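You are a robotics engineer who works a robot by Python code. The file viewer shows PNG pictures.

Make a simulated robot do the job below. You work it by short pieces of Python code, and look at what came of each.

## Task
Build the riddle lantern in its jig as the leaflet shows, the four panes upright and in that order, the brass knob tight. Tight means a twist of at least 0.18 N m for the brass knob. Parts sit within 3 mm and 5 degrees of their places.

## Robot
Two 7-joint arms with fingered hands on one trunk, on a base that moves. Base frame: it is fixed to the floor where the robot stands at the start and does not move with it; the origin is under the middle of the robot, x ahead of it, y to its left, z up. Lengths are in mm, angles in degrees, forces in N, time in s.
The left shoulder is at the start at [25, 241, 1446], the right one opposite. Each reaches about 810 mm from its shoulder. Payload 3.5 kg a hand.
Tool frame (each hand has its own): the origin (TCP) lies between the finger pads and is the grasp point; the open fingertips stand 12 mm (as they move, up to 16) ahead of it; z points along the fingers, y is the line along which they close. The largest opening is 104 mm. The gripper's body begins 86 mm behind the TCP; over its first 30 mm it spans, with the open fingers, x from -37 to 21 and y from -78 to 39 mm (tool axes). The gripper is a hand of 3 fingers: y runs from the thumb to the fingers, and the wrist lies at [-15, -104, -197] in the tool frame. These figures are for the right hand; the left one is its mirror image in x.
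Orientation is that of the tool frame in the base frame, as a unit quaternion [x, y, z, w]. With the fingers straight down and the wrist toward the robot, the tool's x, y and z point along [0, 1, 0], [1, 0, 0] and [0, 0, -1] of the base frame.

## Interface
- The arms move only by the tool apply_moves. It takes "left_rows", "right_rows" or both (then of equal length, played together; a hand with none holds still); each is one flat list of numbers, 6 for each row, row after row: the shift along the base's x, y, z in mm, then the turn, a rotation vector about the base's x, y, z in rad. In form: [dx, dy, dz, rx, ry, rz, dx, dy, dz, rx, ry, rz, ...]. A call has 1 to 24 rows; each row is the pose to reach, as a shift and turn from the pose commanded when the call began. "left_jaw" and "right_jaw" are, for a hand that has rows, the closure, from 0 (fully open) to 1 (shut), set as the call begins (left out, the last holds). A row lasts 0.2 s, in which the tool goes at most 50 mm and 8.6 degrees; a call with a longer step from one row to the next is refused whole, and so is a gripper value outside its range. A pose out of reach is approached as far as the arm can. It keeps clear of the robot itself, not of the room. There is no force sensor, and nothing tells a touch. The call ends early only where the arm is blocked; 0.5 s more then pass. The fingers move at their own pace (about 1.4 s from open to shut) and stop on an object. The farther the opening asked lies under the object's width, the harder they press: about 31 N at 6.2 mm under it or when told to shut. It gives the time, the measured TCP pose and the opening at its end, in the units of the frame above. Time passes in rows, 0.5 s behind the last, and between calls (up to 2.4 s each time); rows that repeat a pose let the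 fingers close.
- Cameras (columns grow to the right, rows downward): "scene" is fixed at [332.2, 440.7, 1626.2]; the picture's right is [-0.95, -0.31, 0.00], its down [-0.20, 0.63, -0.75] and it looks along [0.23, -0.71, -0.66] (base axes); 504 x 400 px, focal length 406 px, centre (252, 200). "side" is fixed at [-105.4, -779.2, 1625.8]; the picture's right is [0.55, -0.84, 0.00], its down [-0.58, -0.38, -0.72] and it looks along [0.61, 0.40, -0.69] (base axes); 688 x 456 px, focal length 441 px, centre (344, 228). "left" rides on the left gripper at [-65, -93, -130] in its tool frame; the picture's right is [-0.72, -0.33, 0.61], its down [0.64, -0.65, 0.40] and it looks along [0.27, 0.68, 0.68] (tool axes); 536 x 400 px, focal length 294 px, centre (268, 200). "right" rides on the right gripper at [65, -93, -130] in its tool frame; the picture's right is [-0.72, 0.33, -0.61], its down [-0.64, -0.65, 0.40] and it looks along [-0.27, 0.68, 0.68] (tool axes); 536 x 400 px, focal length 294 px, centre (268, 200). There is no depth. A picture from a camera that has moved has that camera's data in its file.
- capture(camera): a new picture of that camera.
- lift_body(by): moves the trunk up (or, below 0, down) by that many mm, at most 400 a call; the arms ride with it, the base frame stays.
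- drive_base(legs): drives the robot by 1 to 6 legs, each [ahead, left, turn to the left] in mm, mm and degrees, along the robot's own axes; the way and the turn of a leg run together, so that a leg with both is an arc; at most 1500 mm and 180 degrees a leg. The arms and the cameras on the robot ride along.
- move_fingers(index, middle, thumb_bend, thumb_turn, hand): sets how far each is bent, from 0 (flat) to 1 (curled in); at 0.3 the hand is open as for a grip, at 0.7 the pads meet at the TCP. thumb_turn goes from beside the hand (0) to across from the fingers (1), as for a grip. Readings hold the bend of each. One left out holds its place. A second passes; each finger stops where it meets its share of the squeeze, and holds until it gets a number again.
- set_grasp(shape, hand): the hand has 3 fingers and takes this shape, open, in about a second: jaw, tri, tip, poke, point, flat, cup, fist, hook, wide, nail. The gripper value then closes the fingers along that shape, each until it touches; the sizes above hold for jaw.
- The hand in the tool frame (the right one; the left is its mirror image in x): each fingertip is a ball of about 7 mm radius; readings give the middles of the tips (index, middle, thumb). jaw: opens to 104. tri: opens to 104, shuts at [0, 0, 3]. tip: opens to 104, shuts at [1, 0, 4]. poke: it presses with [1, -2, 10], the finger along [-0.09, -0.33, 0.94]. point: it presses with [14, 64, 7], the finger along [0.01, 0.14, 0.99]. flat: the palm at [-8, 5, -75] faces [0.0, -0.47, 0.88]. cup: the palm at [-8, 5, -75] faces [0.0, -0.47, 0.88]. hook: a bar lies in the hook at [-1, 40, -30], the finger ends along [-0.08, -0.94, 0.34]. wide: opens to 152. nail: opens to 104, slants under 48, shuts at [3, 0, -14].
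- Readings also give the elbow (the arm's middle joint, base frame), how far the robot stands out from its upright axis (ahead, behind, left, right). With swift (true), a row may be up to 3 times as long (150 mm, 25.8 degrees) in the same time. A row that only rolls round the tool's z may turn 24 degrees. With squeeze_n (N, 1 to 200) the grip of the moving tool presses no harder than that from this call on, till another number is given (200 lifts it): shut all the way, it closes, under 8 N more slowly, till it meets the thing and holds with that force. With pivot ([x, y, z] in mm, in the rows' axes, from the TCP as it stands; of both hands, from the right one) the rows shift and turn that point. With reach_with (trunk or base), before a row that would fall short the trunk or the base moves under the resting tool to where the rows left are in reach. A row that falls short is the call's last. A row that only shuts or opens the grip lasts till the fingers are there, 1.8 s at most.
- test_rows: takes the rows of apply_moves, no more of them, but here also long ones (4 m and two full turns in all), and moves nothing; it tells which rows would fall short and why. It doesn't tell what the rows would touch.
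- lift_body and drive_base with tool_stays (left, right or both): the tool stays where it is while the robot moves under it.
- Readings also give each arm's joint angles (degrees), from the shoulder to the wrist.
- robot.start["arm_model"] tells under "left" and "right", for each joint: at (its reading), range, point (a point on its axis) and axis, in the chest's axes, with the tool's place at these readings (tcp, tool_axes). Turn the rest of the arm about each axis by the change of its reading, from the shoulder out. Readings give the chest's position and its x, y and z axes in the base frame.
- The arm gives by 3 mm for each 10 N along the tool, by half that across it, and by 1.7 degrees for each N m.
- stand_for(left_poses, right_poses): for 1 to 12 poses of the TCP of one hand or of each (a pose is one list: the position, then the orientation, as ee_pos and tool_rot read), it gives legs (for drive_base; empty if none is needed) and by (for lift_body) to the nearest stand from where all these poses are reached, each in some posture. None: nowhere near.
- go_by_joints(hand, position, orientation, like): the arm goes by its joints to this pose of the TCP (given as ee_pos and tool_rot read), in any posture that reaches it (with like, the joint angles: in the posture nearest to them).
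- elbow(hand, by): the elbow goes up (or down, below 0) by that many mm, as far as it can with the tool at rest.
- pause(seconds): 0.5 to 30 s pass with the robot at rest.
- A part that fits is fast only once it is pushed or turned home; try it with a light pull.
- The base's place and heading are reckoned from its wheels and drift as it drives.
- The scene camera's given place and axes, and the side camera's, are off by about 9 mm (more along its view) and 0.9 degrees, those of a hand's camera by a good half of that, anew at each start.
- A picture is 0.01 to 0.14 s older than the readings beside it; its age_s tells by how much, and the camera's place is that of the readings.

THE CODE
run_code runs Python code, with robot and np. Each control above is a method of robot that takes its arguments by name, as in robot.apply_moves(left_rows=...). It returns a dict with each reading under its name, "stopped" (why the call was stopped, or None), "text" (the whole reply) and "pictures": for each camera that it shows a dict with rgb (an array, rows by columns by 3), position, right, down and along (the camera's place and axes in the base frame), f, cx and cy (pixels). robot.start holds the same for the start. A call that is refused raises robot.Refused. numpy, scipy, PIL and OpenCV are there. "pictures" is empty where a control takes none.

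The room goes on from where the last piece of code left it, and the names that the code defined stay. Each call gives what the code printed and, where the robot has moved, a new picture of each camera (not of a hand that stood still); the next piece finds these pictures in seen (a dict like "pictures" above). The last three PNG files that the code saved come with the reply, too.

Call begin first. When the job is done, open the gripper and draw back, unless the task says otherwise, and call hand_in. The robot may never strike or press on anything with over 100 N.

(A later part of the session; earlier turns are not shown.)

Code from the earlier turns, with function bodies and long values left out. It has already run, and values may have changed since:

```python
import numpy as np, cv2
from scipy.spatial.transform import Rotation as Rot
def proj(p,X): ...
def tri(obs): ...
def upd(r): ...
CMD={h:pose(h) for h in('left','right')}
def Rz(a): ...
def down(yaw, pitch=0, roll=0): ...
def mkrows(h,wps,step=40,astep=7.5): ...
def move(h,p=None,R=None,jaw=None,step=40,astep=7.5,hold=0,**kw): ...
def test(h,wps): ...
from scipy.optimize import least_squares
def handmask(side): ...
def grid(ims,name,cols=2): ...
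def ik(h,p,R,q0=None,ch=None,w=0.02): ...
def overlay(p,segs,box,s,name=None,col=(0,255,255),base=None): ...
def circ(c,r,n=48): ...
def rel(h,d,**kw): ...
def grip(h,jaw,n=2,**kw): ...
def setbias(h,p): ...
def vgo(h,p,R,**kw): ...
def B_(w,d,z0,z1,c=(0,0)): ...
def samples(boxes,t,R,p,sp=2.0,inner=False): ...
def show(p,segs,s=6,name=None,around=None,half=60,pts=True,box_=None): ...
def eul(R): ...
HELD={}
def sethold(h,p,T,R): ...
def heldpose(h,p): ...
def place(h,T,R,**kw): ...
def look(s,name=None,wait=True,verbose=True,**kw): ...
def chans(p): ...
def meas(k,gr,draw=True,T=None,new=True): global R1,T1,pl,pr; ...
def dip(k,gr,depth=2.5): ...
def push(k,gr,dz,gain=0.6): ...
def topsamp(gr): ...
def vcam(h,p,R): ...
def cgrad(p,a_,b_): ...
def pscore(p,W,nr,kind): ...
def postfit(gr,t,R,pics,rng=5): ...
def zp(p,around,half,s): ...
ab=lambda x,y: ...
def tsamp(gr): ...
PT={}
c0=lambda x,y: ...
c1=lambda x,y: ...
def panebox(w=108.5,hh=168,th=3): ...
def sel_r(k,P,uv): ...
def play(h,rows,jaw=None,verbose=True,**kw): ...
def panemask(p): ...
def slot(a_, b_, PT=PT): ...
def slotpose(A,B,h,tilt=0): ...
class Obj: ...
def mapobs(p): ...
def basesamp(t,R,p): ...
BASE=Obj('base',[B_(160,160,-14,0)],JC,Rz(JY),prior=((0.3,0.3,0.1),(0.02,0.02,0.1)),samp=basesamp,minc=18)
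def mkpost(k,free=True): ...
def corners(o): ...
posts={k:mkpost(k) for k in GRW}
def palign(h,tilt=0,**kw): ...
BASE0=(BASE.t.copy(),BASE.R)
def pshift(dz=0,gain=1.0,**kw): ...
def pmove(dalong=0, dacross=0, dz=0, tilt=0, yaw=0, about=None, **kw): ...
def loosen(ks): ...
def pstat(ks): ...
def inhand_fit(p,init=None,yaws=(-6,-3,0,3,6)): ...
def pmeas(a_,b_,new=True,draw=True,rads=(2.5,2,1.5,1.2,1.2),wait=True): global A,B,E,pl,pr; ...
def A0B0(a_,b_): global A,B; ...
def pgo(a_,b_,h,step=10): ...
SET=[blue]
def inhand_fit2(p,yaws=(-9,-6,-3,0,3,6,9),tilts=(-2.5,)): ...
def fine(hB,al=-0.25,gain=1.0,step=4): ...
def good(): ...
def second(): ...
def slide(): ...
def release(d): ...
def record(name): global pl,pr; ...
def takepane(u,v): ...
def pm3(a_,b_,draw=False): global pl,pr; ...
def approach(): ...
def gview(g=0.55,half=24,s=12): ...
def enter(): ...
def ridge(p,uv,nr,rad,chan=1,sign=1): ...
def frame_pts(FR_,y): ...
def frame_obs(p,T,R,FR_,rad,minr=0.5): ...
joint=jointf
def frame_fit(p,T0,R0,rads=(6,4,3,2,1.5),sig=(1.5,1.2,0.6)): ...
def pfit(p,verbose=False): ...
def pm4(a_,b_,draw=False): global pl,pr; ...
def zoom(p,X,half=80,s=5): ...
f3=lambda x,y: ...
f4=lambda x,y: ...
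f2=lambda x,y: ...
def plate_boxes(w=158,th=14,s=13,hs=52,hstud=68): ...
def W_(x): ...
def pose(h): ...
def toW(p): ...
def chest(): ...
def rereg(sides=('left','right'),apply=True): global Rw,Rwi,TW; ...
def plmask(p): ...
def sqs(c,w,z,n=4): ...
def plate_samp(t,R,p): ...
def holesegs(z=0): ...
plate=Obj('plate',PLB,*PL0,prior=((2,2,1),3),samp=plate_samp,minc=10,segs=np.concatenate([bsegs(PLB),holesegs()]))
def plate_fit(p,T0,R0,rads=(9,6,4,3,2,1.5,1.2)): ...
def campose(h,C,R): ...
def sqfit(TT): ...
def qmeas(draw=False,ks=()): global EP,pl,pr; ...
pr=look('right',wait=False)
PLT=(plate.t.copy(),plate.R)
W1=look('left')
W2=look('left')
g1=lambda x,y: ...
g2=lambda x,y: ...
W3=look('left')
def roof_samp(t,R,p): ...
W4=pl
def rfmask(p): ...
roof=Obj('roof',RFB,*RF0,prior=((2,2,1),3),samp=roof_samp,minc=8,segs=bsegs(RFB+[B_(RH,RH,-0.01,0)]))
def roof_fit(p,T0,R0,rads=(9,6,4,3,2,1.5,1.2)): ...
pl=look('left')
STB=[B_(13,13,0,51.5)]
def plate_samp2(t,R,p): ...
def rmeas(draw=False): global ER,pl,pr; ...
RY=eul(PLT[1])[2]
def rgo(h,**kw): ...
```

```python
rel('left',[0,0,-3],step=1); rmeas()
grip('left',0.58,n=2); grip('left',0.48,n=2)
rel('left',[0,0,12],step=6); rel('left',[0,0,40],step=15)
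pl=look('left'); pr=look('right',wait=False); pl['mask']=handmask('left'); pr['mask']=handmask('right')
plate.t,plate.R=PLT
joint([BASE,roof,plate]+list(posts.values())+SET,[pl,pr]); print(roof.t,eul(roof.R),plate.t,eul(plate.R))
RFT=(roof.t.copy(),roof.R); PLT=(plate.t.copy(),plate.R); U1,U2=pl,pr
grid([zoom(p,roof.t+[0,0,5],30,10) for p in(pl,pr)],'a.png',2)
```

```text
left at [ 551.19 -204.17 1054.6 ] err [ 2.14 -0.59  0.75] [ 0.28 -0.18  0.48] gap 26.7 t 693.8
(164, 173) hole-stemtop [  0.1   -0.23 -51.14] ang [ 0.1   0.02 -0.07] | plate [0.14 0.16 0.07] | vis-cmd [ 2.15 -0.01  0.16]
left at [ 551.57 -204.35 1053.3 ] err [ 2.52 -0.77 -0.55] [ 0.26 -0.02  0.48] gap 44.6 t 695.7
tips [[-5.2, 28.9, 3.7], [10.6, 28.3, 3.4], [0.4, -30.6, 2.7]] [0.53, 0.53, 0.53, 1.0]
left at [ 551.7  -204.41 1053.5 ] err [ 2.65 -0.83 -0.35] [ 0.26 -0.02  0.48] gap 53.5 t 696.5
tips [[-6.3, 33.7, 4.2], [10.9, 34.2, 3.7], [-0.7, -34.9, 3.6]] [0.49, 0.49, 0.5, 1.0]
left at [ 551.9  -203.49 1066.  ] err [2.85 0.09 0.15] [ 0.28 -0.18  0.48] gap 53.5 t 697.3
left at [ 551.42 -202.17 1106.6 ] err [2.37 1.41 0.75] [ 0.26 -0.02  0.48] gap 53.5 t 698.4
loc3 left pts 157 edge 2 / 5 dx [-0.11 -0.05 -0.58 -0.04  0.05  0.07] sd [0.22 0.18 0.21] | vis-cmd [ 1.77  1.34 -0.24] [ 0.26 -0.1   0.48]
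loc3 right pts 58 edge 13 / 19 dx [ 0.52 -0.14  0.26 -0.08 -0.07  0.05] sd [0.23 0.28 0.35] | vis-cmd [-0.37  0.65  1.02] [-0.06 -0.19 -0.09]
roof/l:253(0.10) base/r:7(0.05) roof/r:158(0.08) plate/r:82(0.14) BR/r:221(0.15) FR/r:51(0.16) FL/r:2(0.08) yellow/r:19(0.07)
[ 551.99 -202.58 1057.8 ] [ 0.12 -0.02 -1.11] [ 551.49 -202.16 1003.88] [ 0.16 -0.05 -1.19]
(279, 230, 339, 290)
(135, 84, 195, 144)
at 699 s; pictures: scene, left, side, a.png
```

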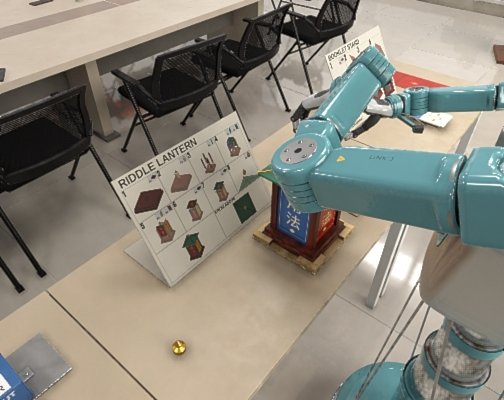

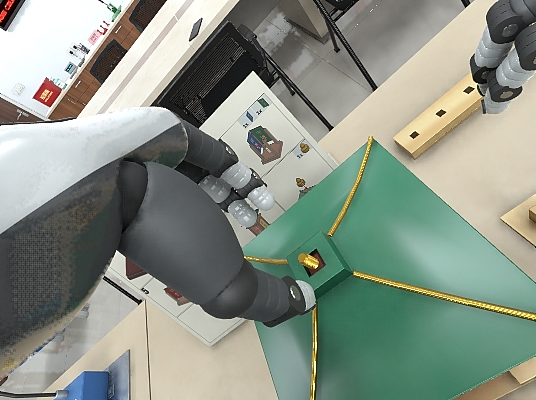

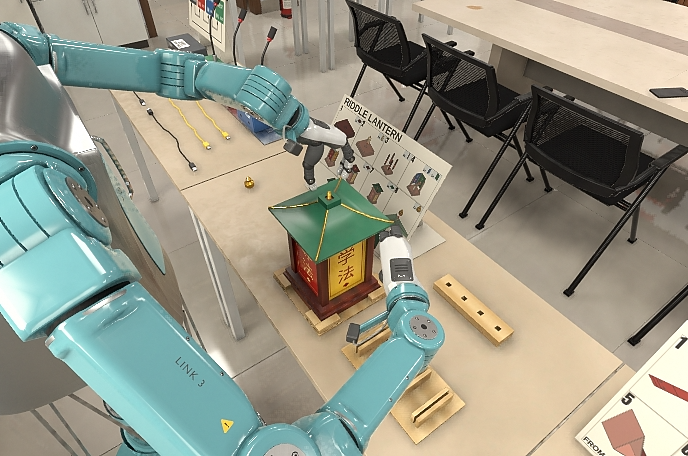

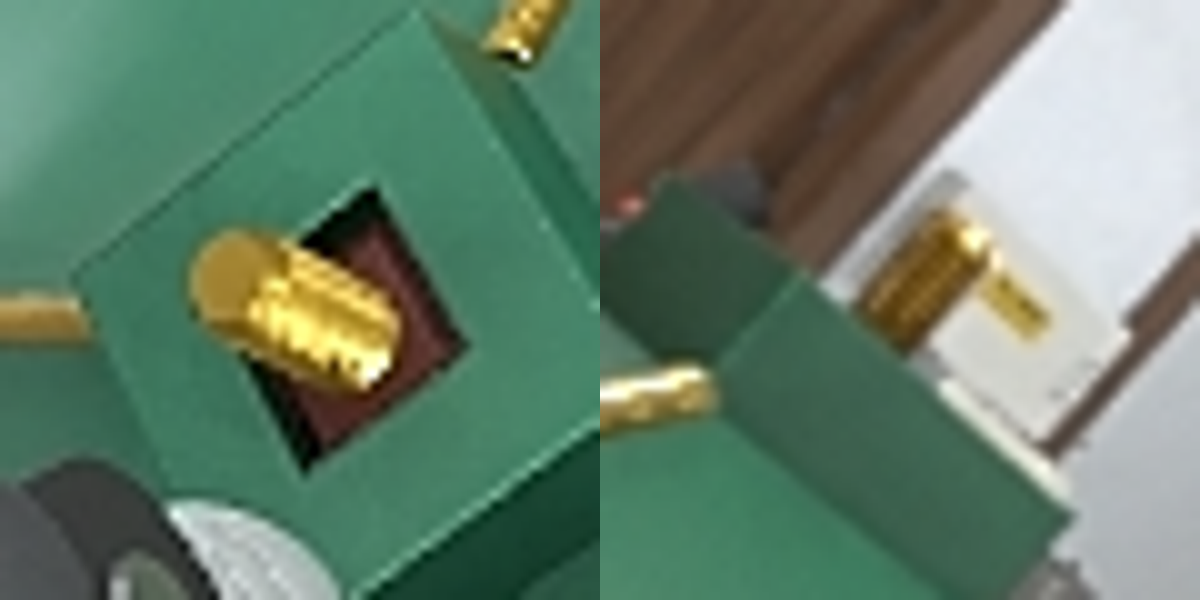

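```python
print('stud top',tri([(U1,301.8,257.5),(U2,172.5,106.8)]), PLT[0]+PLT[1].apply([0,0,68]))
grid([zoom(p,[575,267,797],30,10) for p in(W2,W4)]+[zoom(W3,[575,267,797],30,10),zoom(W1,[575,267,797],30,10)],'a.png',2)
```

```text
stud top (array([ 551.91, -202.39, 1072.15]), [array([-0. , -0.2]), array([-0.1, -0. ])]) [ 551.44 -202.35 1071.88]
(268, 331, 328, 391)
(143, 291, 203, 351)
(325, 314, 385, 374)
(264, 261, 324, 321)
at 699 s; pictures: a.png
```

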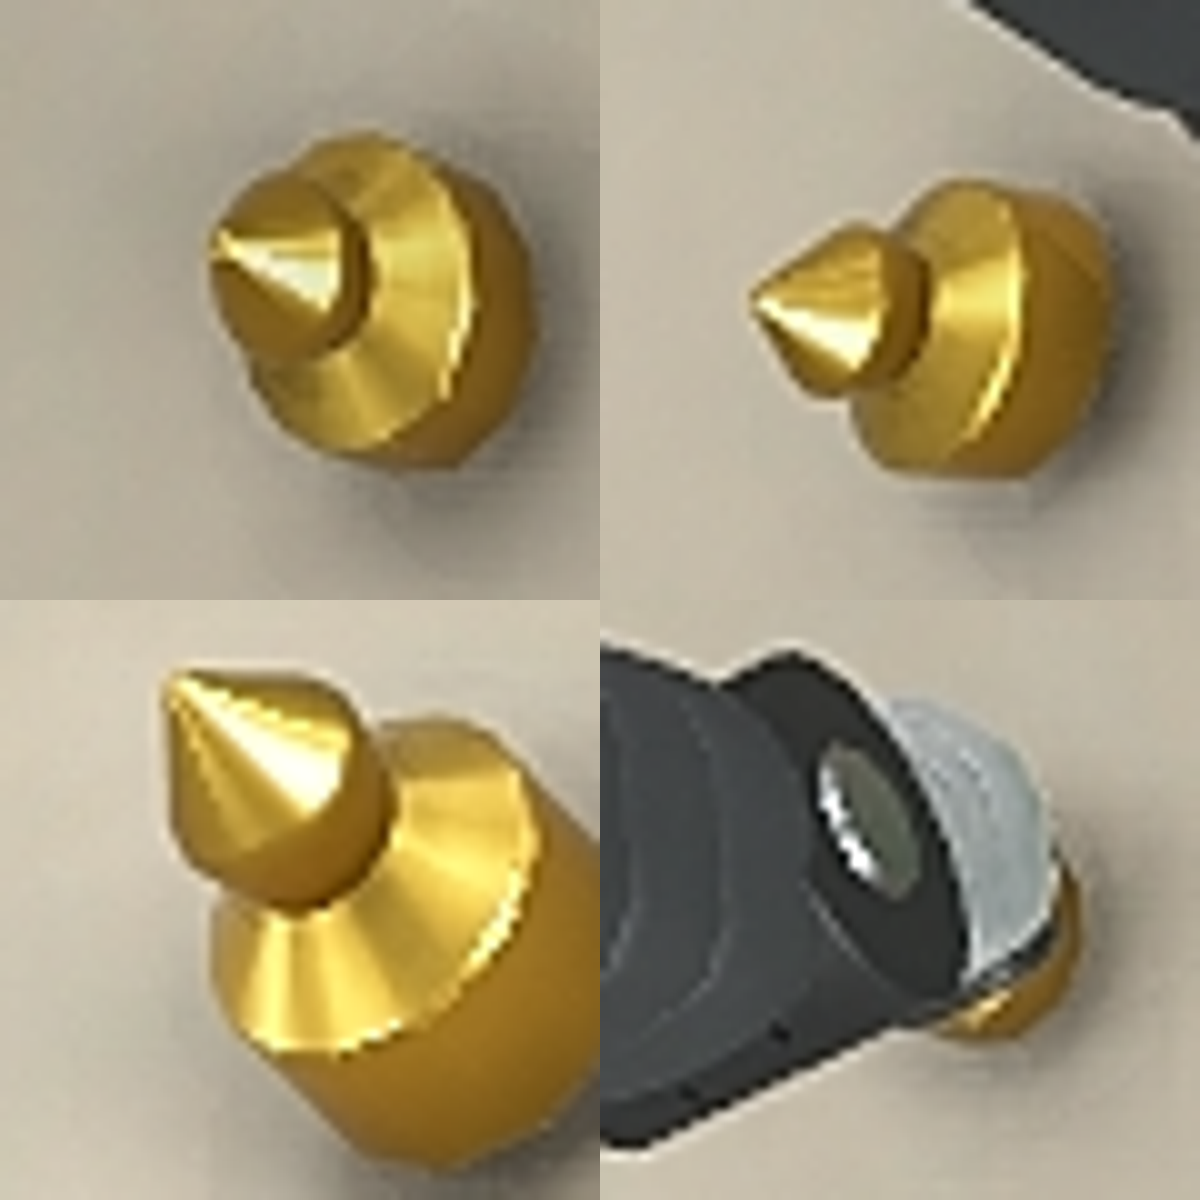

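```python
print(tri([(W2,289.8,355.5),(W4,158.8,321.8),(W3,342.6,322.3)]))
from scipy.spatial import ConvexHull
from skimage import measure if False else None
```

```text
Traceback (most recent call last):
  File "code177", line 3
    from skimage import measure if False else None
                                ^^
SyntaxError: invalid syntax
at 699 s; pictures: none, as the robot has not moved
```

```python
print(tri([(W2,289.8,355.5),(W4,158.8,321.8),(W3,342.6,322.3)]))
from scipy.spatial import ConvexHull
def kprof(q): 
    R_,h1,r2,h2,r3,h3,h4,h5=q; return [(R_,0),(R_,h1),(r2,h2),(r3,h3),(r3,h4),(0.8,h5)]
def ksd(p,T,R,q,uv):
    pf=kprof(q); C=[proj(p,T+R.apply(circ([0,0,z],r,24)[:-1])) for r,z in pf]; out=[]
    for i in range(len(pf)-1):
        eq=ConvexHull(np.r_[C[i],C[i+1]]).equations; out.append((uv@eq[:,:2].T+eq[:,2]).max(1))
    return np.min(out,0)
def kedge(p,X,half=45,th=45):
    c=proj(p,X); x0,y0=max(0,int(c[0]-half)),max(0,int(c[1]-half)); im=p['rgb'][y0:y0+2*half,x0:x0+2*half].astype(np.float32)
    s=cv2.resize((im[...,0]-im[...,2])/(im.sum(2)/3+25),None,fx=4,fy=4,interpolation=cv2.INTER_CUBIC)
    cs,_=cv2.findContours((s>0.5).astype(np.uint8),cv2.RETR_EXTERNAL,cv2.CHAIN_APPROX_NONE); c_=max(cs,key=cv2.contourArea)[::3,0]
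    return (c_+0.5)/4+[x0,y0]
K0=np.array([576,265,780.3]); KQ=np.array([14,16,6,22,8,26,30,40.])
ed=[(p,kedge(p,K0+[0,0,15])) for p in(W2,W3,W4)]
f=lambda x:np.concatenate([ksd(p,np.r_[x[:2],780.3],Rz(0),x[2:],u) for p,u in ed]+[(x[2:]-KQ)*0.1])
x=least_squares(f,np.r_[K0[:2],KQ],loss='soft_l1',f_scale=0.4).x; print(x,np.median(np.abs(f(x)))); K0=np.r_[x[:2],780.3]; KQ=x[2:]
def ksegs(T,R): return [T+R.apply(circ([0,0,z],r)) for r,z in kprof(KQ)]
ims=[]
for p,u in ed:
    c=proj(p,K0+[0,0,18]); b=(int(c[0]-36),int(c[1]-36),int(c[0]+36),int(c[1]+36)); im=overlay(p,ksegs(K0,Rz(0)),b,6.5)
    for a in (u-b[:2])*6.5: cv2.circle(im,(int(a[0]),int(a[1])),1,(255,0,0),-1)
    ims.append(im)
grid(ims,'a.png',3)
```

```text
(array([570.28, 263.53, 818.13]), [array([0.2, 0.6]), array([-0.3, -0.6]), array([ 0.4, -0.1])])
[572.09 263.47  13.39  14.36   0.54  23.17   7.24  27.72  27.72  35.93] 1.0019078196804543
at 699 s; pictures: a.png
```

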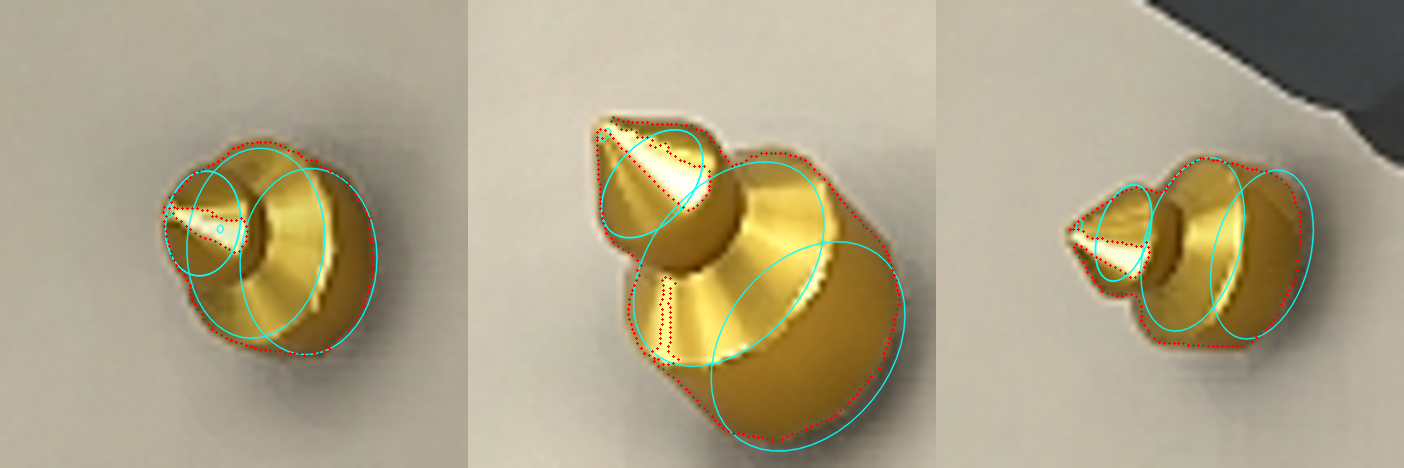

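```python
def kprof(q): 
    R_,h1,r2,h2,r3,h3,h4,h5,h0=q; return [(R_-2.5,0),(R_,h0),(R_,h1),(r2,h2),(r3,h3),(r3,h4),(0.8,h5)]
def kedge(p,X,half=45,thr=0.42):
    c=proj(p,X); x0,y0=max(0,int(c[0]-half)),max(0,int(c[1]-half)); im=p['rgb'][y0:y0+2*half,x0:x0+2*half].astype(np.float32)
    s=cv2.resize((im[...,0]-im[...,2])/(im.sum(2)/3+25),None,fx=4,fy=4,interpolation=cv2.INTER_CUBIC)
    m=cv2.morphologyEx((s>thr).astype(np.uint8),cv2.MORPH_CLOSE,cv2.getStructuringElement(cv2.MORPH_ELLIPSE,(17,17)))
    cs,_=cv2.findContours(m,cv2.RETR_EXTERNAL,cv2.CHAIN_APPROX_NONE); c_=max(cs,key=cv2.contourArea)[::3,0]
    return (c_+0.5)/4+[x0,y0]
K0=np.array([570.3,263.5,780.3]); KQ=np.array([14,15,6,21,8,24,28,38.5,2])
ed=[(p,kedge(p,K0+[0,0,15])) for p in(W2,W3,W4)]
f=lambda x:np.concatenate([ksd(p,np.r_[x[:2],780.3],Rz(0),x[2:],u) for p,u in ed]+[(x[2:]-KQ)*0.3])
x=least_squares(f,np.r_[K0[:2],KQ],loss='cauchy',f_scale=0.4).x; print(x,np.median(np.abs(f(x)))); K0=np.r_[x[:2],780.3]; KQ=x[2:]
ims=[]
for p,u in ed:
    c=proj(p,K0+[0,0,18]); b=(int(c[0]-36),int(c[1]-36),int(c[0]+36),int(c[1]+36)); im=overlay(p,ksegs(K0,Rz(0)),b,6.5)
    for a in (u-b[:2])*6.5: cv2.circle(im,(int(a[0]),int(a[1])),1,(255,0,0),-1)
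    ims.append(im)
grid(ims,'a.png',3)
# which turning range does the left arm have over the lantern?
for yw in(90,75,60,45,30,0,-45,-90,-120,-150,-170):
    q,e,pts=ik('left',np.array([552,-202.4,1075]),down(yw)); print(yw,np.round(q),round(e,1))
```

```text
[571.13 263.51  14.28  15.38   6.    21.     8.17  24.59  27.73  37.68   3.28] 0.2057693294684384
90 [  85.  -21.  -96.   44.   71. -113.  154.] 18.2
75 [  83.  -21.  -94.   48.   61. -113.  141.] 4.1
60 [  80.  -16.  -90.   59.   51. -113.  131.] 0.0
45 [  75.  -11.  -84.   71.   39. -113.  119.] 0.0
30 [  66.   -7.  -76.   81.   24. -112.  101.] 0.0
0 [ 68.   4. -78.  94.  29. -95.  80.] 0.0
-45 [ 68.  15. -76.  96.  48. -67.  33.] 0.0
-90 [ 61.   8. -56.  76.  73. -76. -36.] 0.0
-120 [ 65.  -4. -48.  52.  77. -93. -74.] 0.0
-150 [  79.  -21.  -46.   12.   73. -104. -117.] 8.3
-170 [  83.  -21.  -86.   14.  107. -105. -132.] 25.0
at 699 s; pictures: a.png
```

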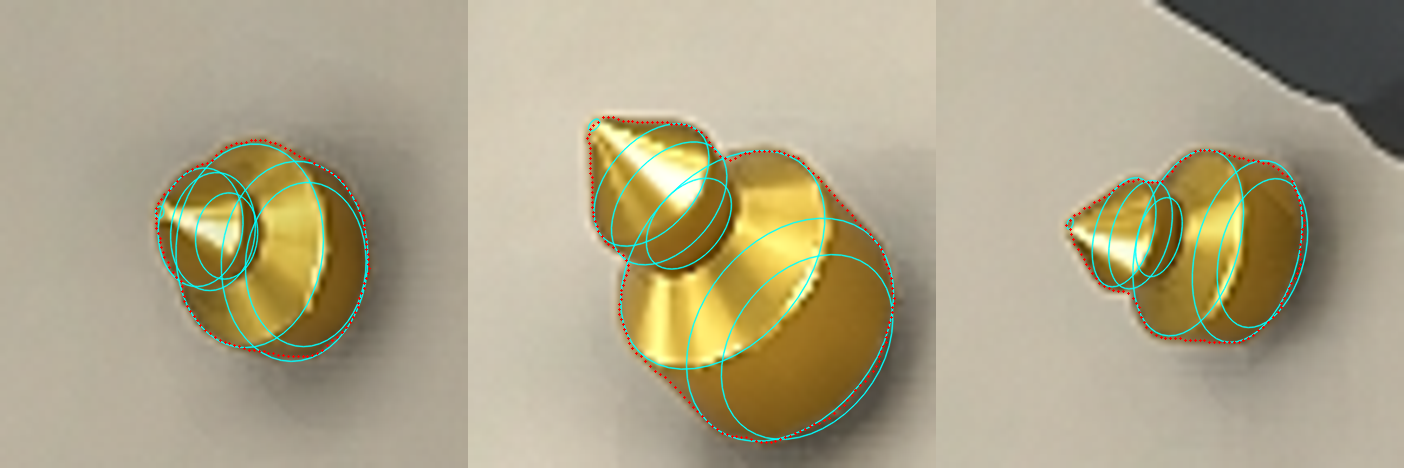

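```python
play('left',mkrows('left',[([552,-150,1140],down(-1)),([560,60,1100],down(-1)),([571,263.5,900],down(-1))],step=35))
r=upd(robot.set_grasp(shape='tri',hand='left')); print(r['left_fingertips'])
grip('left',0.74,n=3); grip('left',0.55,n=3)
move('left',[571,263.5,850],down(-1),step=20)
pl=look('left'); setbias('left',pl)
def kfit(pics,T0,R0,free_rot=False,sig=(3,3,0.5),mask=None):
    ed=[]
    for p in pics:
        u=kedge(p,T0+R0.apply([0,0,15]),half=55)
        if 'kmask' in p: u=u[p['kmask'][np.clip(u[:,1].astype(int),0,399),np.clip(u[:,0].astype(int),0,535)]>0]
        ed.append((p,u))
    P_=lambda x:(T0+x[:3],Rot.from_rotvec(np.radians([x[3],x[4],0]))*R0)
    f=lambda x:np.concatenate([ksd(p,*P_(x),KQ,u) for p,u in ed]+[x[:3]/np.array(sig),x[3:]/(4 if free_rot else 0.02)])
    x=least_squares(f,np.zeros(5),loss='soft_l1',f_scale=0.5).x; x=least_squares(f,x,loss='cauchy',f_scale=0.4).x
    return (*P_(x),np.median(np.abs(f(x))),ed)
T,R,md,ed=kfit([pl],K0,Rz(0)); t,Q=pl['vt']; print(T,md,Q.inv().apply(T-t))
def kshow(ed,T,R,name='a.png',half=50,s=6):
    ims=[]
    for p,u in ed:
        c=proj(p,T+[0,0,15]); b=(int(c[0]-half),int(c[1]-half),int(c[0]-half)+2*half,int(c[1]-half)+2*half); im=overlay(p,ksegs(T,R),b,s)
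        for a in (u-b[:2])*s: cv2.circle(im,(int(a[0]),int(a[1])),1,(255,0,0),-1)
        ims.append(im)
    grid(ims,name,2)
kshow(ed,T,R); K1=T
```

```text
left at [572.5  262.09 898.4 ] err [ 1.5  -1.41 -1.6 ] [ 0.19 -0.13  0.3 ] gap 53.5 t 703.0
[[-8.2, 57.5, 3.5], [9.2, 57.6, 4.5], [0.2, -58.7, 1.7]]
left at [572.46 262.18 898.3 ] err [ 1.46 -1.32 -1.7 ] [ 0.25 -0.04  0.4 ] gap 28.2 t 706.0
tips [[-8.6, 19.5, 4.3], [8.3, 20.2, 4.3], [-0.1, -22.0, 2.8]] [0.6, 0.6, 0.58, 1.0]
left at [572.43 262.28 898.3 ] err [ 1.43 -1.22 -1.7 ] [ 0.25 -0.04  0.4 ] gap 46.6 t 707.2
tips [[-9.2, 29.4, 3.9], [8.7, 31.6, 4.0], [-0.6, -31.9, 2.7]] [0.52, 0.52, 0.51, 1.0]
left at [573.32 264.2  850.2 ] err [2.32 0.7  0.2 ] [ 0.19 -0.13  0.4 ] gap 46.6 t 708.2
loc3 left pts 50 edge 0 / 0 dx [ 0.02  0.04 -0.01 -0.02  0.03  0.06] sd [0.7 0.7 0.7] | vis-cmd [ 2.45 -0.75  0.14] [ 0.34 -0.14  0.39]
[570.86 262.1  781.13] 0.24210305676518828 [-1.09 -2.75 68.99]
at 709 s; pictures: scene, left, side, a.png
```

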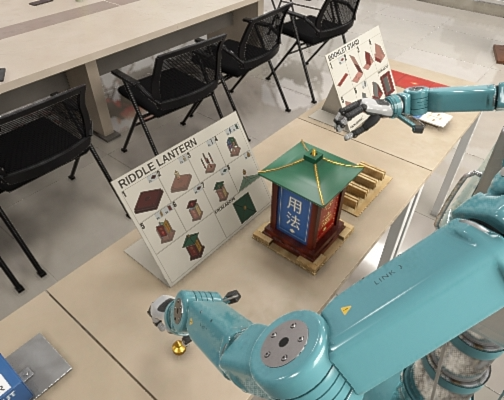

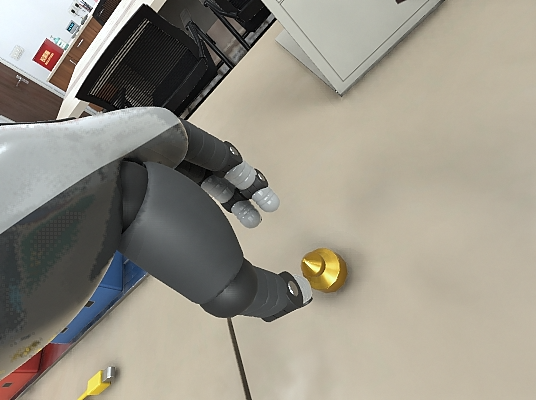

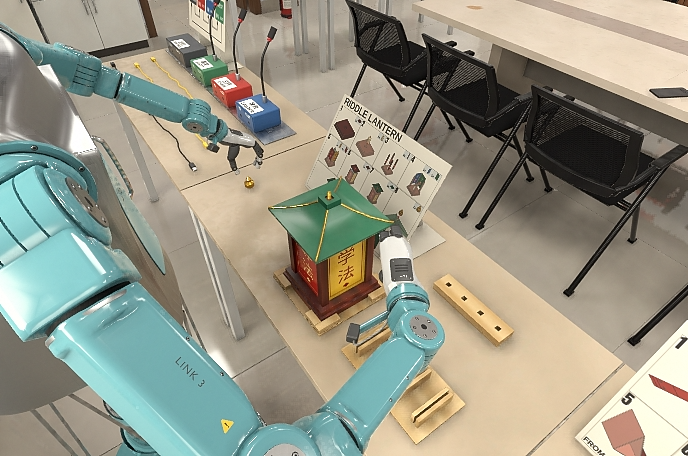

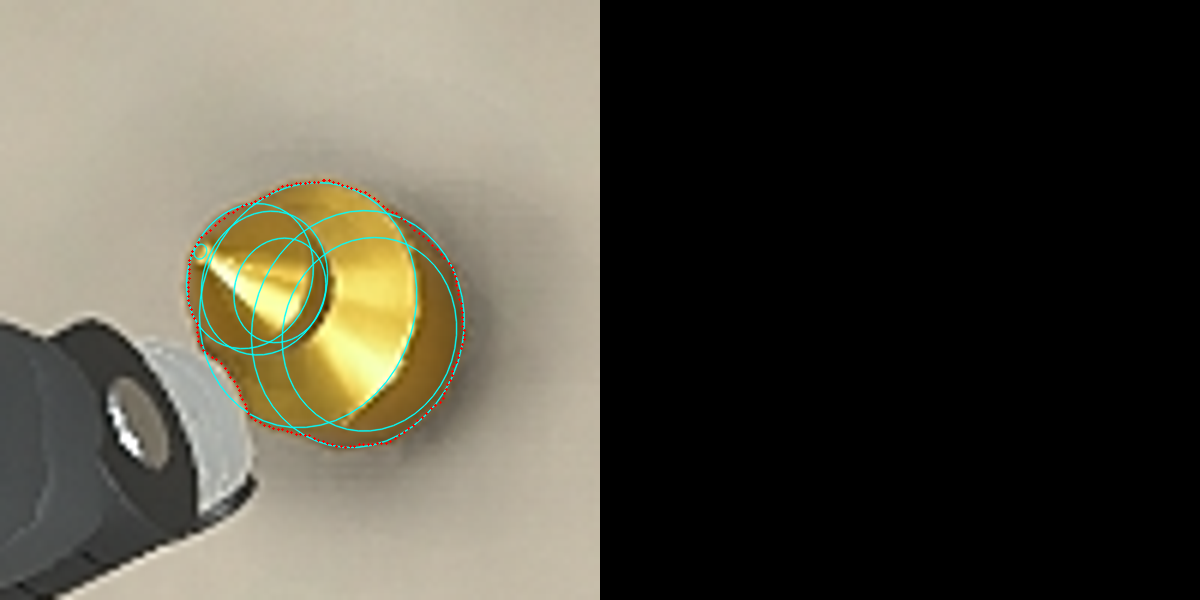

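```python
vgo('left',[571.2,262.4,815],down(-1),step=15)
vgo('left',[571.2,262.4,794.4],down(-1),step=5)
pl=look('left'); t,Q=pl['vt']
T,R,md,ed=kfit([pl],K0,Rz(0)); print(T,md,Q.inv().apply(T-t))
grip('left',0.68,n=2); grip('left',1.0,n=6,squeeze_n=20)
rel('left',[0,0,25],step=5)
pl=look('left'); t,Q=pl['vt']
T,R,md,ed=kfit([pl],t+Q.apply([0,0,14]),Rz(0),True,(2,2,1)); print(T,eul(R),md,Q.inv().apply(T-t)); kshow(ed,T,R)
```

```text
left at [571.37 261.68 813.6 ] err [ 2.62 -1.48 -1.26] [0.29 0.18 0.12] gap 46.6 t 709.7
left at [570.12 262.18 794.3 ] err [ 1.37 -0.98  0.04] [0.29 0.18 0.12] gap 46.6 t 711.0
loc3 left pts 43 edge 0 / 0 dx [-0.04  0.05  0.02 -0.01 -0.07  0.15] sd [0.7 0.7 0.7] | vis-cmd [ 1.75 -1.79 -1.25] [0.17 0.02 0.22]
[569.69 260.87 780.88] 0.32726360582319813 [-0.47 -0.77 12.13]
left at [570.3  261.39 793.7 ] err [ 1.55 -1.76 -0.56] [0.29 0.18 0.12] gap 33.5 t 712.9
tips [[-8.5, 23.8, 3.9], [9.6, 23.5, 4.1], [-0.7, -25.0, 3.2]] [0.57, 0.57, 0.57, 1.0]
left at [570.34 261.3  793.6 ] err [ 1.59 -1.86 -0.66] [0.29 0.18 0.12] gap 21.4 t 715.5
tips [[-9.1, 19.2, 4.0], [9.4, 18.3, 4.1], [0.0, -17.4, 2.6]] [0.61, 0.62, 0.62, 1.0]
left at [570.73 261.97 819.4 ] err [ 1.98 -1.18  0.14] [0.29 0.18 0.12] gap 21.4 t 717.0
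loc3 left pts 50 edge 0 / 0 dx [-0.03  0.05  0.04 -0.02 -0.05  0.15] sd [0.7 0.7 0.7] | vis-cmd [ 2.26 -0.72 -0.06] [0.41 0.13 0.24]
[572.23 262.64 806.11] [-0.65  1.26 -0.01] 0.25607583342522844 [ 0.22  1.27 13.08]
at 718 s; pictures: scene, left, side, a.png
```

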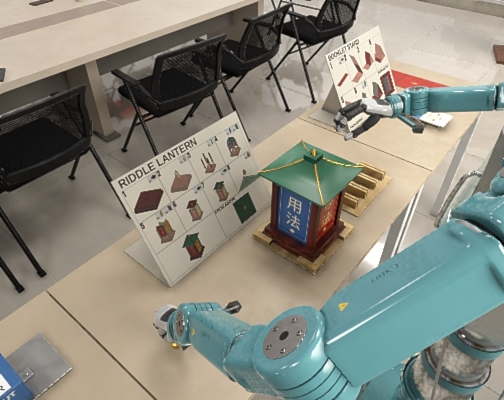

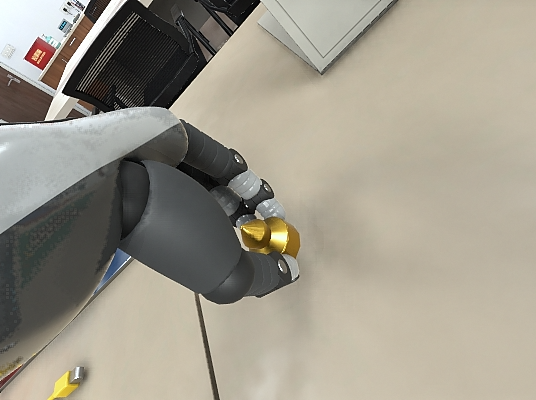

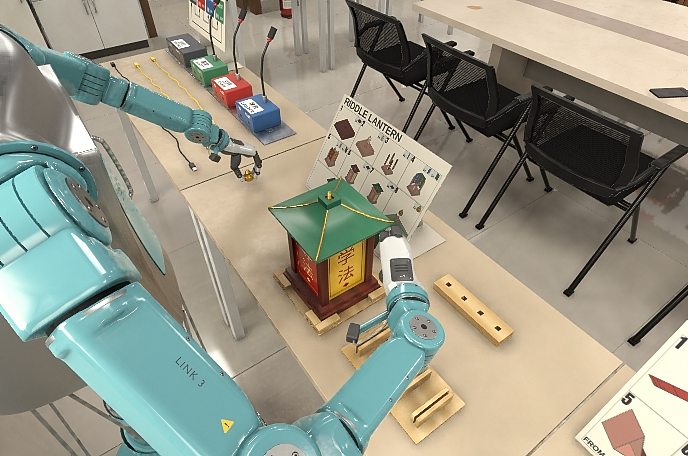

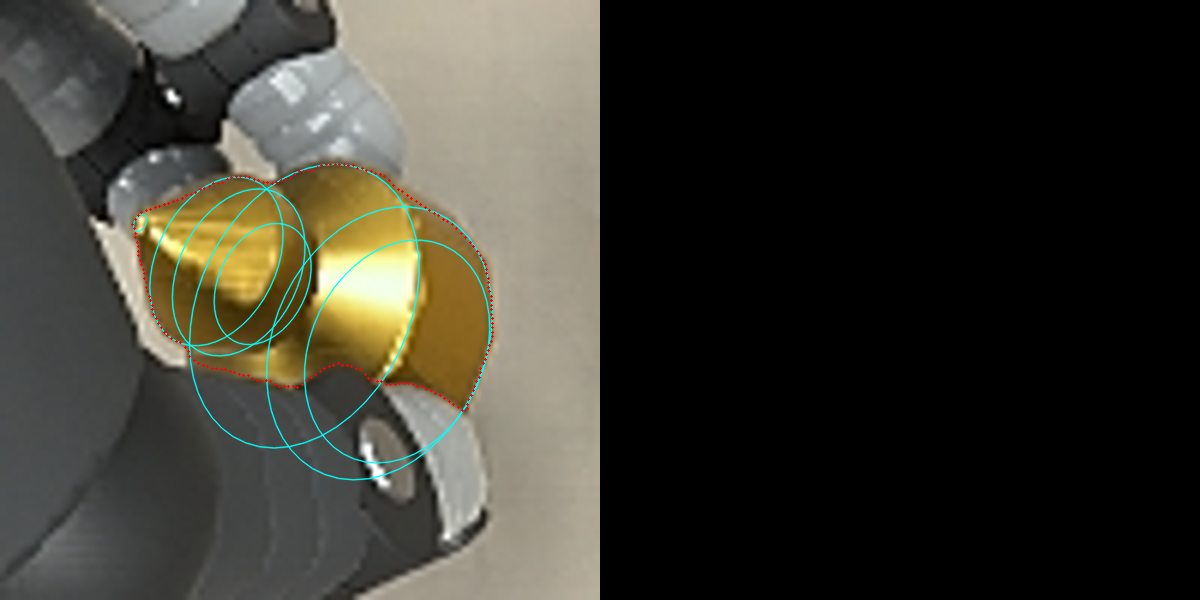

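```python
sethold('left',pl,T,R); HELD['left']=(HELD['left'][0],down(-1).inv()*Rz(0))
STUD=np.array([551.8,-202.4,1072.1])
play('left',mkrows('left',[([571,250,900],down(-1)),([560,60,1100],down(-1)),([552,-130,1125],down(-1))],step=35))
place('left',STUD+[0,0,14],Rz(0),step=20)
roof.prior=((0.5,0.5,0.3),(0.1,0.1,0.5))
def lmask(p):
    m=np.full((400,536),255,np.uint8)
    cv2.fillPoly(m,[np.array([(0,115),(70,112),(170,98),(195,120),(262,170),(290,200),(305,235),(305,280),(262,302),(220,310),(125,262),(90,320),(0,390)],np.int32)],0); p['mask']=m
def wmeas(verbose=False):
    global pl,pr
    pl=look('left',verbose=False); pr=look('right',wait=False,verbose=False); pr['mask']=handmask('right'); lmask(pl)
    c=proj(pr,RFT[0]); cv2.circle(pr['mask'],(int(c[0]+8),int(c[1]-8)),42,0,-1)
    loosen([])
    for k in posts: posts[k].t,posts[k].R=PT[k]
    BASE.t,BASE.R=BASE0
    joint([BASE,roof,plate]+list(posts.values())+SET,[pl,pr],rads=(3,2,1.5,1.2,1.2),verbose=verbose)
    print('roof',roof.t-RFT[0],eul(roof.R),'plate',plate.t-PLT[0],eul(plate.R))
wmeas(True); t,Q=pl['vt']; print(t)
grid([zoom(p,STUD+[0,0,15],45,7) for p in(pl,pr)],'a.png',2)
```

```text
left at [ 553.63 -128.43 1125.5 ] err [1.63 1.57 0.5 ] [0.16 0.03 0.56] gap 21.0 t 721.4
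left at [ 549.72 -203.65 1097.4 ] err [ 1.46 -1.77 -1.85] [0.18 0.01 0.14] gap 20.7 t 722.7
roof/l:210(0.08) base/r:7(0.07) roof/r:99(0.05) plate/r:77(0.06) BR/r:219(0.16) FR/r:50(0.16) FL/r:2(0.12) yellow/r:19(0.07)
roof [ 0.02 -0.11  0.03] [ 0.11 -0.03 -1.1 ] plate [-0.    0.06  0.03] [ 0.16 -0.04 -1.17]
[ 549.4  -201.7  1098.41]
(237, 200, 327, 290)
(137, 49, 227, 139)
at 723 s; pictures: scene, left, side, a.png
```

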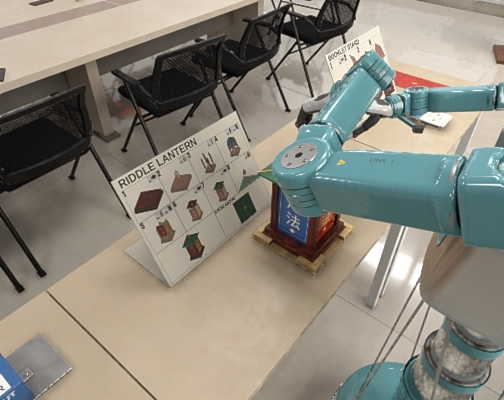

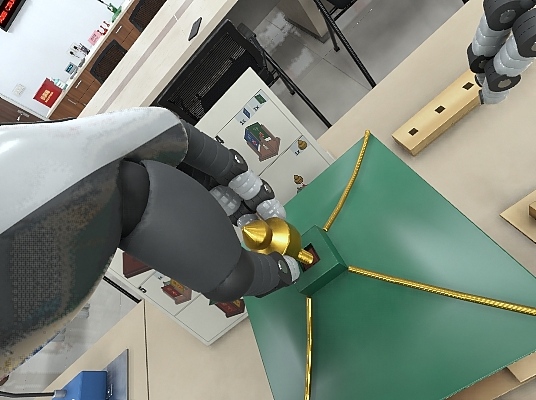

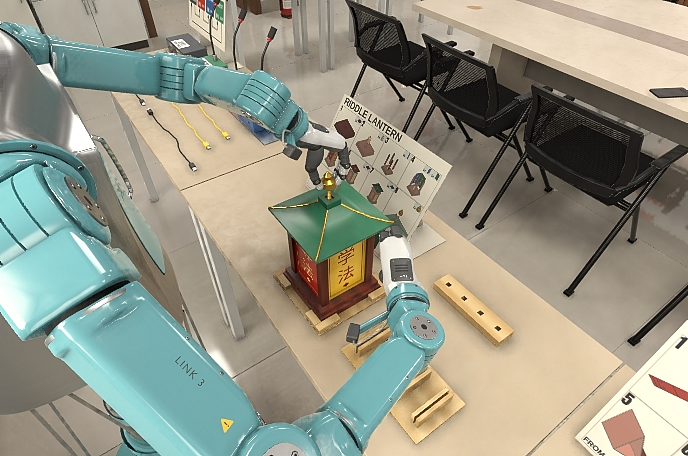

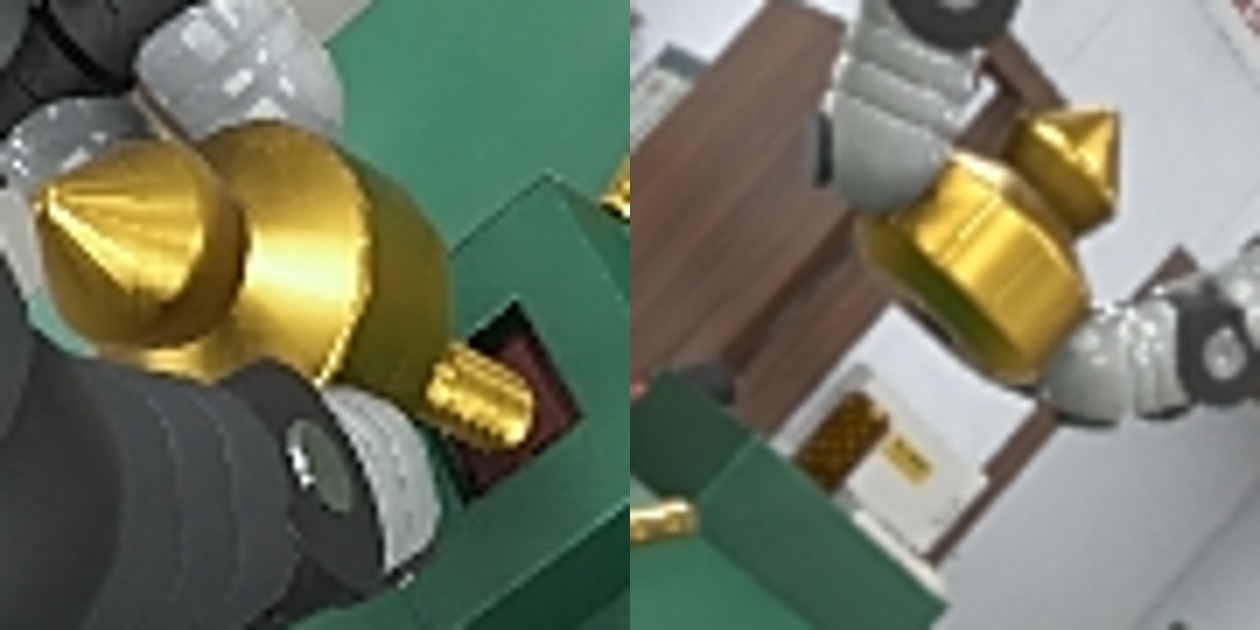

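```python
def kedge(p,X,half=45,thr=0.27):
    c=proj(p,X); x0,y0=max(0,int(c[0]-half)),max(0,int(c[1]-half)); im=p['rgb'][y0:y0+2*half,x0:x0+2*half].astype(np.float32)
    s=cv2.resize((np.minimum(im[...,0],im[...,1])-im[...,2])/(im.sum(2)/3+25),None,fx=4,fy=4,interpolation=cv2.INTER_CUBIC)
    m=cv2.morphologyEx((s>thr).astype(np.uint8),cv2.MORPH_CLOSE,cv2.getStructuringElement(cv2.MORPH_ELLIPSE,(13,13)))
    cs,_=cv2.findContours(m,cv2.RETR_EXTERNAL,cv2.CHAIN_APPROX_NONE); c_=max(cs,key=cv2.contourArea)[::3,0]
    return (c_+0.5)/4+[x0,y0]
T0,R0=heldpose('left',pl)
T,R,md,ed=kfit([pl,pr],T0,R0,True,(2,2,1)); print(T-STUD,eul(R),md)
# refine the profile with the side view
ed_all=[(p,kedge(p,K0+[0,0,15])) for p in(W2,W3,W4)]
def f(x): 
    Rk=Rot.from_rotvec(np.radians([x[12],x[13],0]))
    return np.concatenate([ksd(p,np.r_[x[14:16],780.3],Rz(0),x[:9],u) for p,u in ed_all]+[ksd(p,x[9:12],Rk,x[:9],u)*1.5 for p,u in ed]+[(x[:9]-KQ)*0.5])
x=least_squares(f,np.r_[KQ,T,np.degrees(R.as_rotvec()[:2]),K0[:2]],loss='cauchy',f_scale=0.4).x; print(x[:9],x[9:12]-STUD,x[12:14],np.median(np.abs(f(x))))
KQ=x[:9]; T=x[9:12]; R=Rot.from_rotvec(np.radians([x[12],x[13],0])); kshow(ed,T,R,half=40,s=8)
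```

```text
[-1.11  0.7  12.46] [-0.85 -0.2  -0.05] 0.7396597076222236
[14.25 15.51  5.23 21.22  8.35 26.4  27.51 37.76  3.38] [-1.03  0.59 12.3 ] [-1.17 -0.18] 0.3638169854681905
at 723 s; pictures: a.png
```

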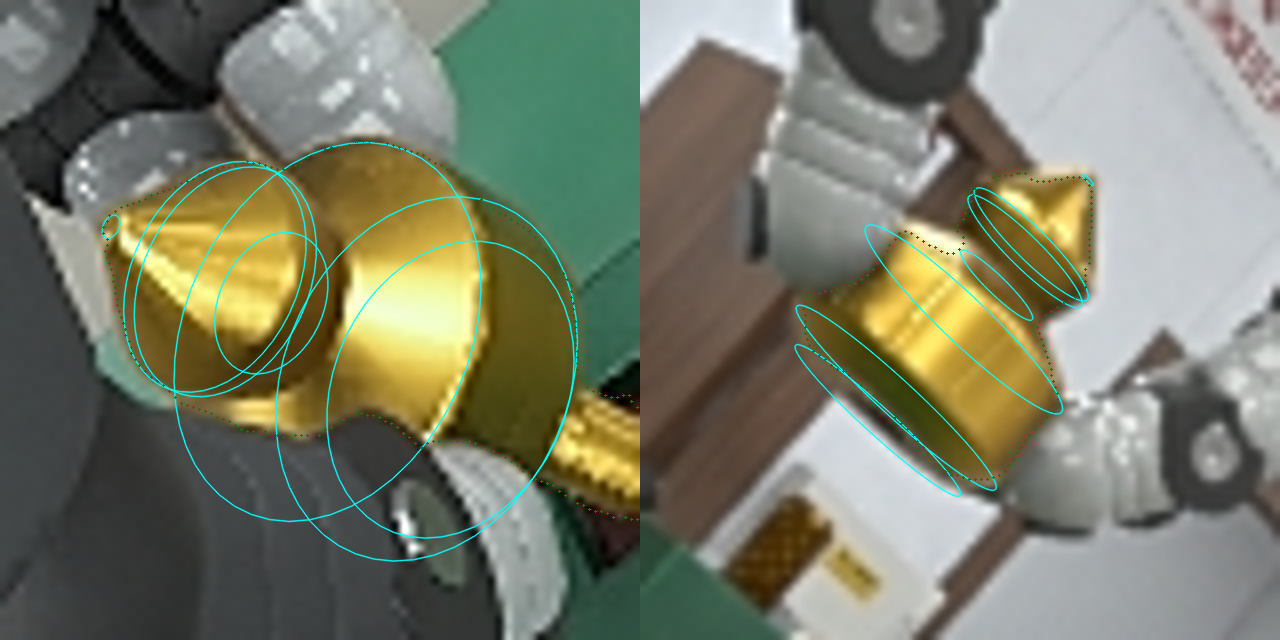

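```python
def kprof(q): 
    R_,h1,r2,h2,r3,h3,h4,h5,h0=q; return [(R_-3.5,0),(R_,h0),(R_,h1),(r2,h2),(r3,h3),(r3,h4),(0.8,h5)]
def kmeas(draw=False,upd_=True):
    global KT,KR,ked
    wmeas(); T0,R0=heldpose('left',pl)
    KT,KR,md,ked=kfit([pl,pr],T0,R0,True,(2,2,1.5)); t,Q=pl['vt']
    print('   knob',KT-STUD,eul(KR)[:2],round(md,2),'inhand',Q.inv().apply(KT-t),'vis-cmd',t-CMD['left'][0],np.degrees((Q*CMD['left'][1].inv()).as_rotvec()))
    if upd_: sethold('left',pl,KT,KR)
    if draw: kshow(ked,KT,KR,half=40,s=8)
sethold('left',pl,T,R)
place('left',STUD+[0,0,2.5],Rz(0),step=4); kmeas()
for it in range(3):
    if np.abs((KT-STUD)[:2]).max()<0.45: break
    place('left',STUD+[0,0,2.2],Rz(0),step=4); kmeas()
kshow(ked,KT,KR,half=40,s=8)
```

```text
left at [ 550.85 -202.38 1088.3 ] err [ 1.52  0.37 -1.15] [0.2  0.11 0.3 ] gap 20.5 t 724.1
roof [-0.03 -0.18  0.1 ] [ 0.1  -0.03 -1.11] plate [-0.1   0.1   0.05] [ 0.15 -0.05 -1.19]
   knob [0.05 0.04 2.2 ] [-0.62 -0.16] 0.64 inhand [-0.32  1.23 14.11] vis-cmd [ 1.3   0.52 -1.03] [ 0.11 -0.01  0.22]
at 725 s; pictures: scene, left, side, a.png
```

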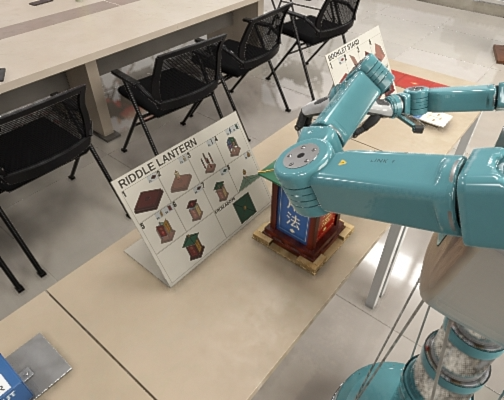

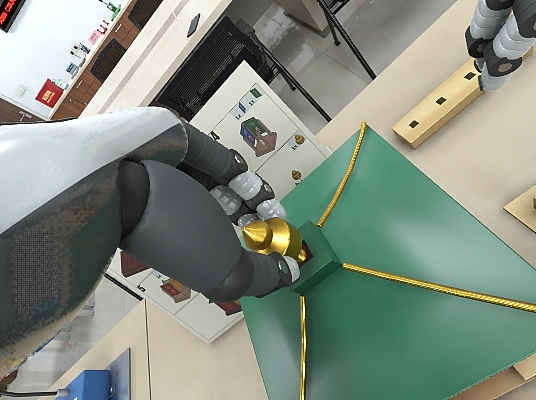

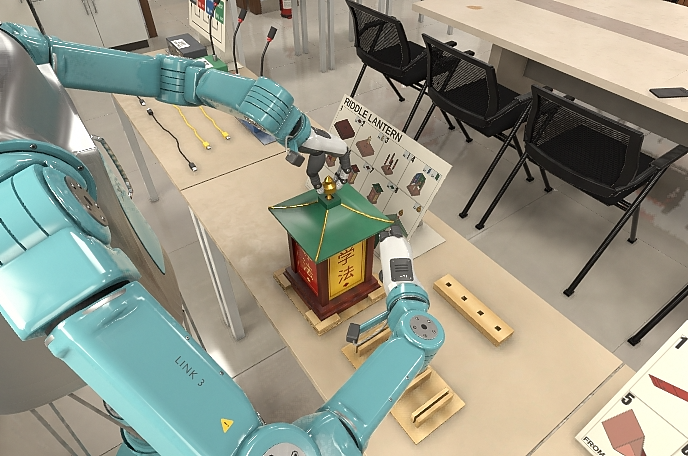

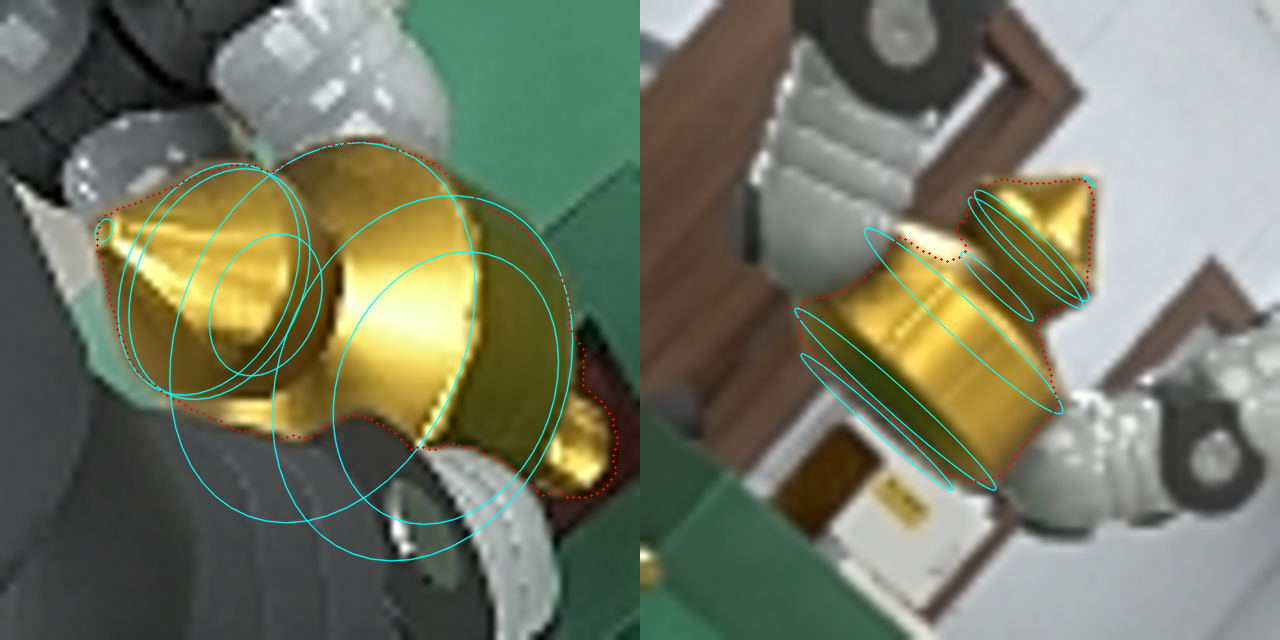

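```python
z0=KT[2]; c0=CMD['left'][0][2]
for i in range(7):
    rel('left',[0,0,-2.5],step=1.25,verbose=False); kmeas()
    lag=(KT[2]-z0)-(CMD['left'][0][2]-c0); print('   lag',round(lag,2))
    if lag>2.2: break
kshow(ked,KT,KR,half=40,s=8)
```

```text
roof [-0.   -0.08  0.13] [ 0.11 -0.03 -1.12] plate [-0.08  0.1   0.1 ] [ 0.14 -0.05 -1.18]
   knob [ 0.28 -0.11 -0.52] [-0.16 -0.16] 0.81 inhand [-0.39  1.3  14.19] vis-cmd [ 1.46  0.44 -1.18] [ 0.12 -0.01  0.22]
   lag -0.22
roof [0.01 0.06 0.09] [ 0.11 -0.02 -1.13] plate [-0.12  0.08  0.1 ] [ 0.14 -0.05 -1.21]
   knob [ 0.53  0.04 -2.72] [-0.09 -0.4 ] 0.67 inhand [-0.34  1.4  14.17] vis-cmd [ 1.61  0.55 -0.9 ] [ 0.09 -0.01  0.22]
   lag 0.08
roof [ 0.1  -0.13  0.04] [ 0.11 -0.01 -1.12] plate [-0.04  0.04  0.04] [ 0.15 -0.04 -1.16]
   knob [ 0.69 -0.12 -4.74] [0.12 0.06] 0.57 inhand [-0.25  1.44 14.03] vis-cmd [ 1.72  0.29 -0.56] [ 0.09 -0.02  0.23]
   lag 0.56
roof [ 0.07 -0.18  0.09] [ 0.12 -0.01 -1.12] plate [-0.    0.02  0.06] [ 0.15 -0.04 -1.15]
   knob [ 1.2   0.42 -6.95] [0.3  0.35] 0.52 inhand [-0.19  1.29 13.97] vis-cmd [ 2.38  0.77 -0.33] [ 0.12 -0.    0.22]
   lag 0.85
roof [ 0.17 -0.06  0.14] [ 0.11 -0.01 -1.17] plate [0.14 0.04 0.15] [ 0.13 -0.03 -1.15]
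   knob [ 1.21  0.6  -9.43] [ 0.14 -0.93] 0.51 inhand [ 0.13  1.58 14.09] vis-cmd [ 2.07  0.64 -0.19] [ 0.09 -0.12  0.22]
   lag 0.87
roof [ 0.22 -0.4   0.13] [ 0.1  -0.   -1.21] plate [ 0.23 -0.14  0.12] [ 0.14 -0.02 -1.2 ]
   knob [ 1.19  0.21 -9.41] [ 0.2  -0.86] 0.54 inhand [ 0.23  1.43 13.66] vis-cmd [2.17 0.16 1.89] [ 0.05 -0.22  0.23]
   lag 3.39
at 732 s; pictures: scene, left, side, a.png
```

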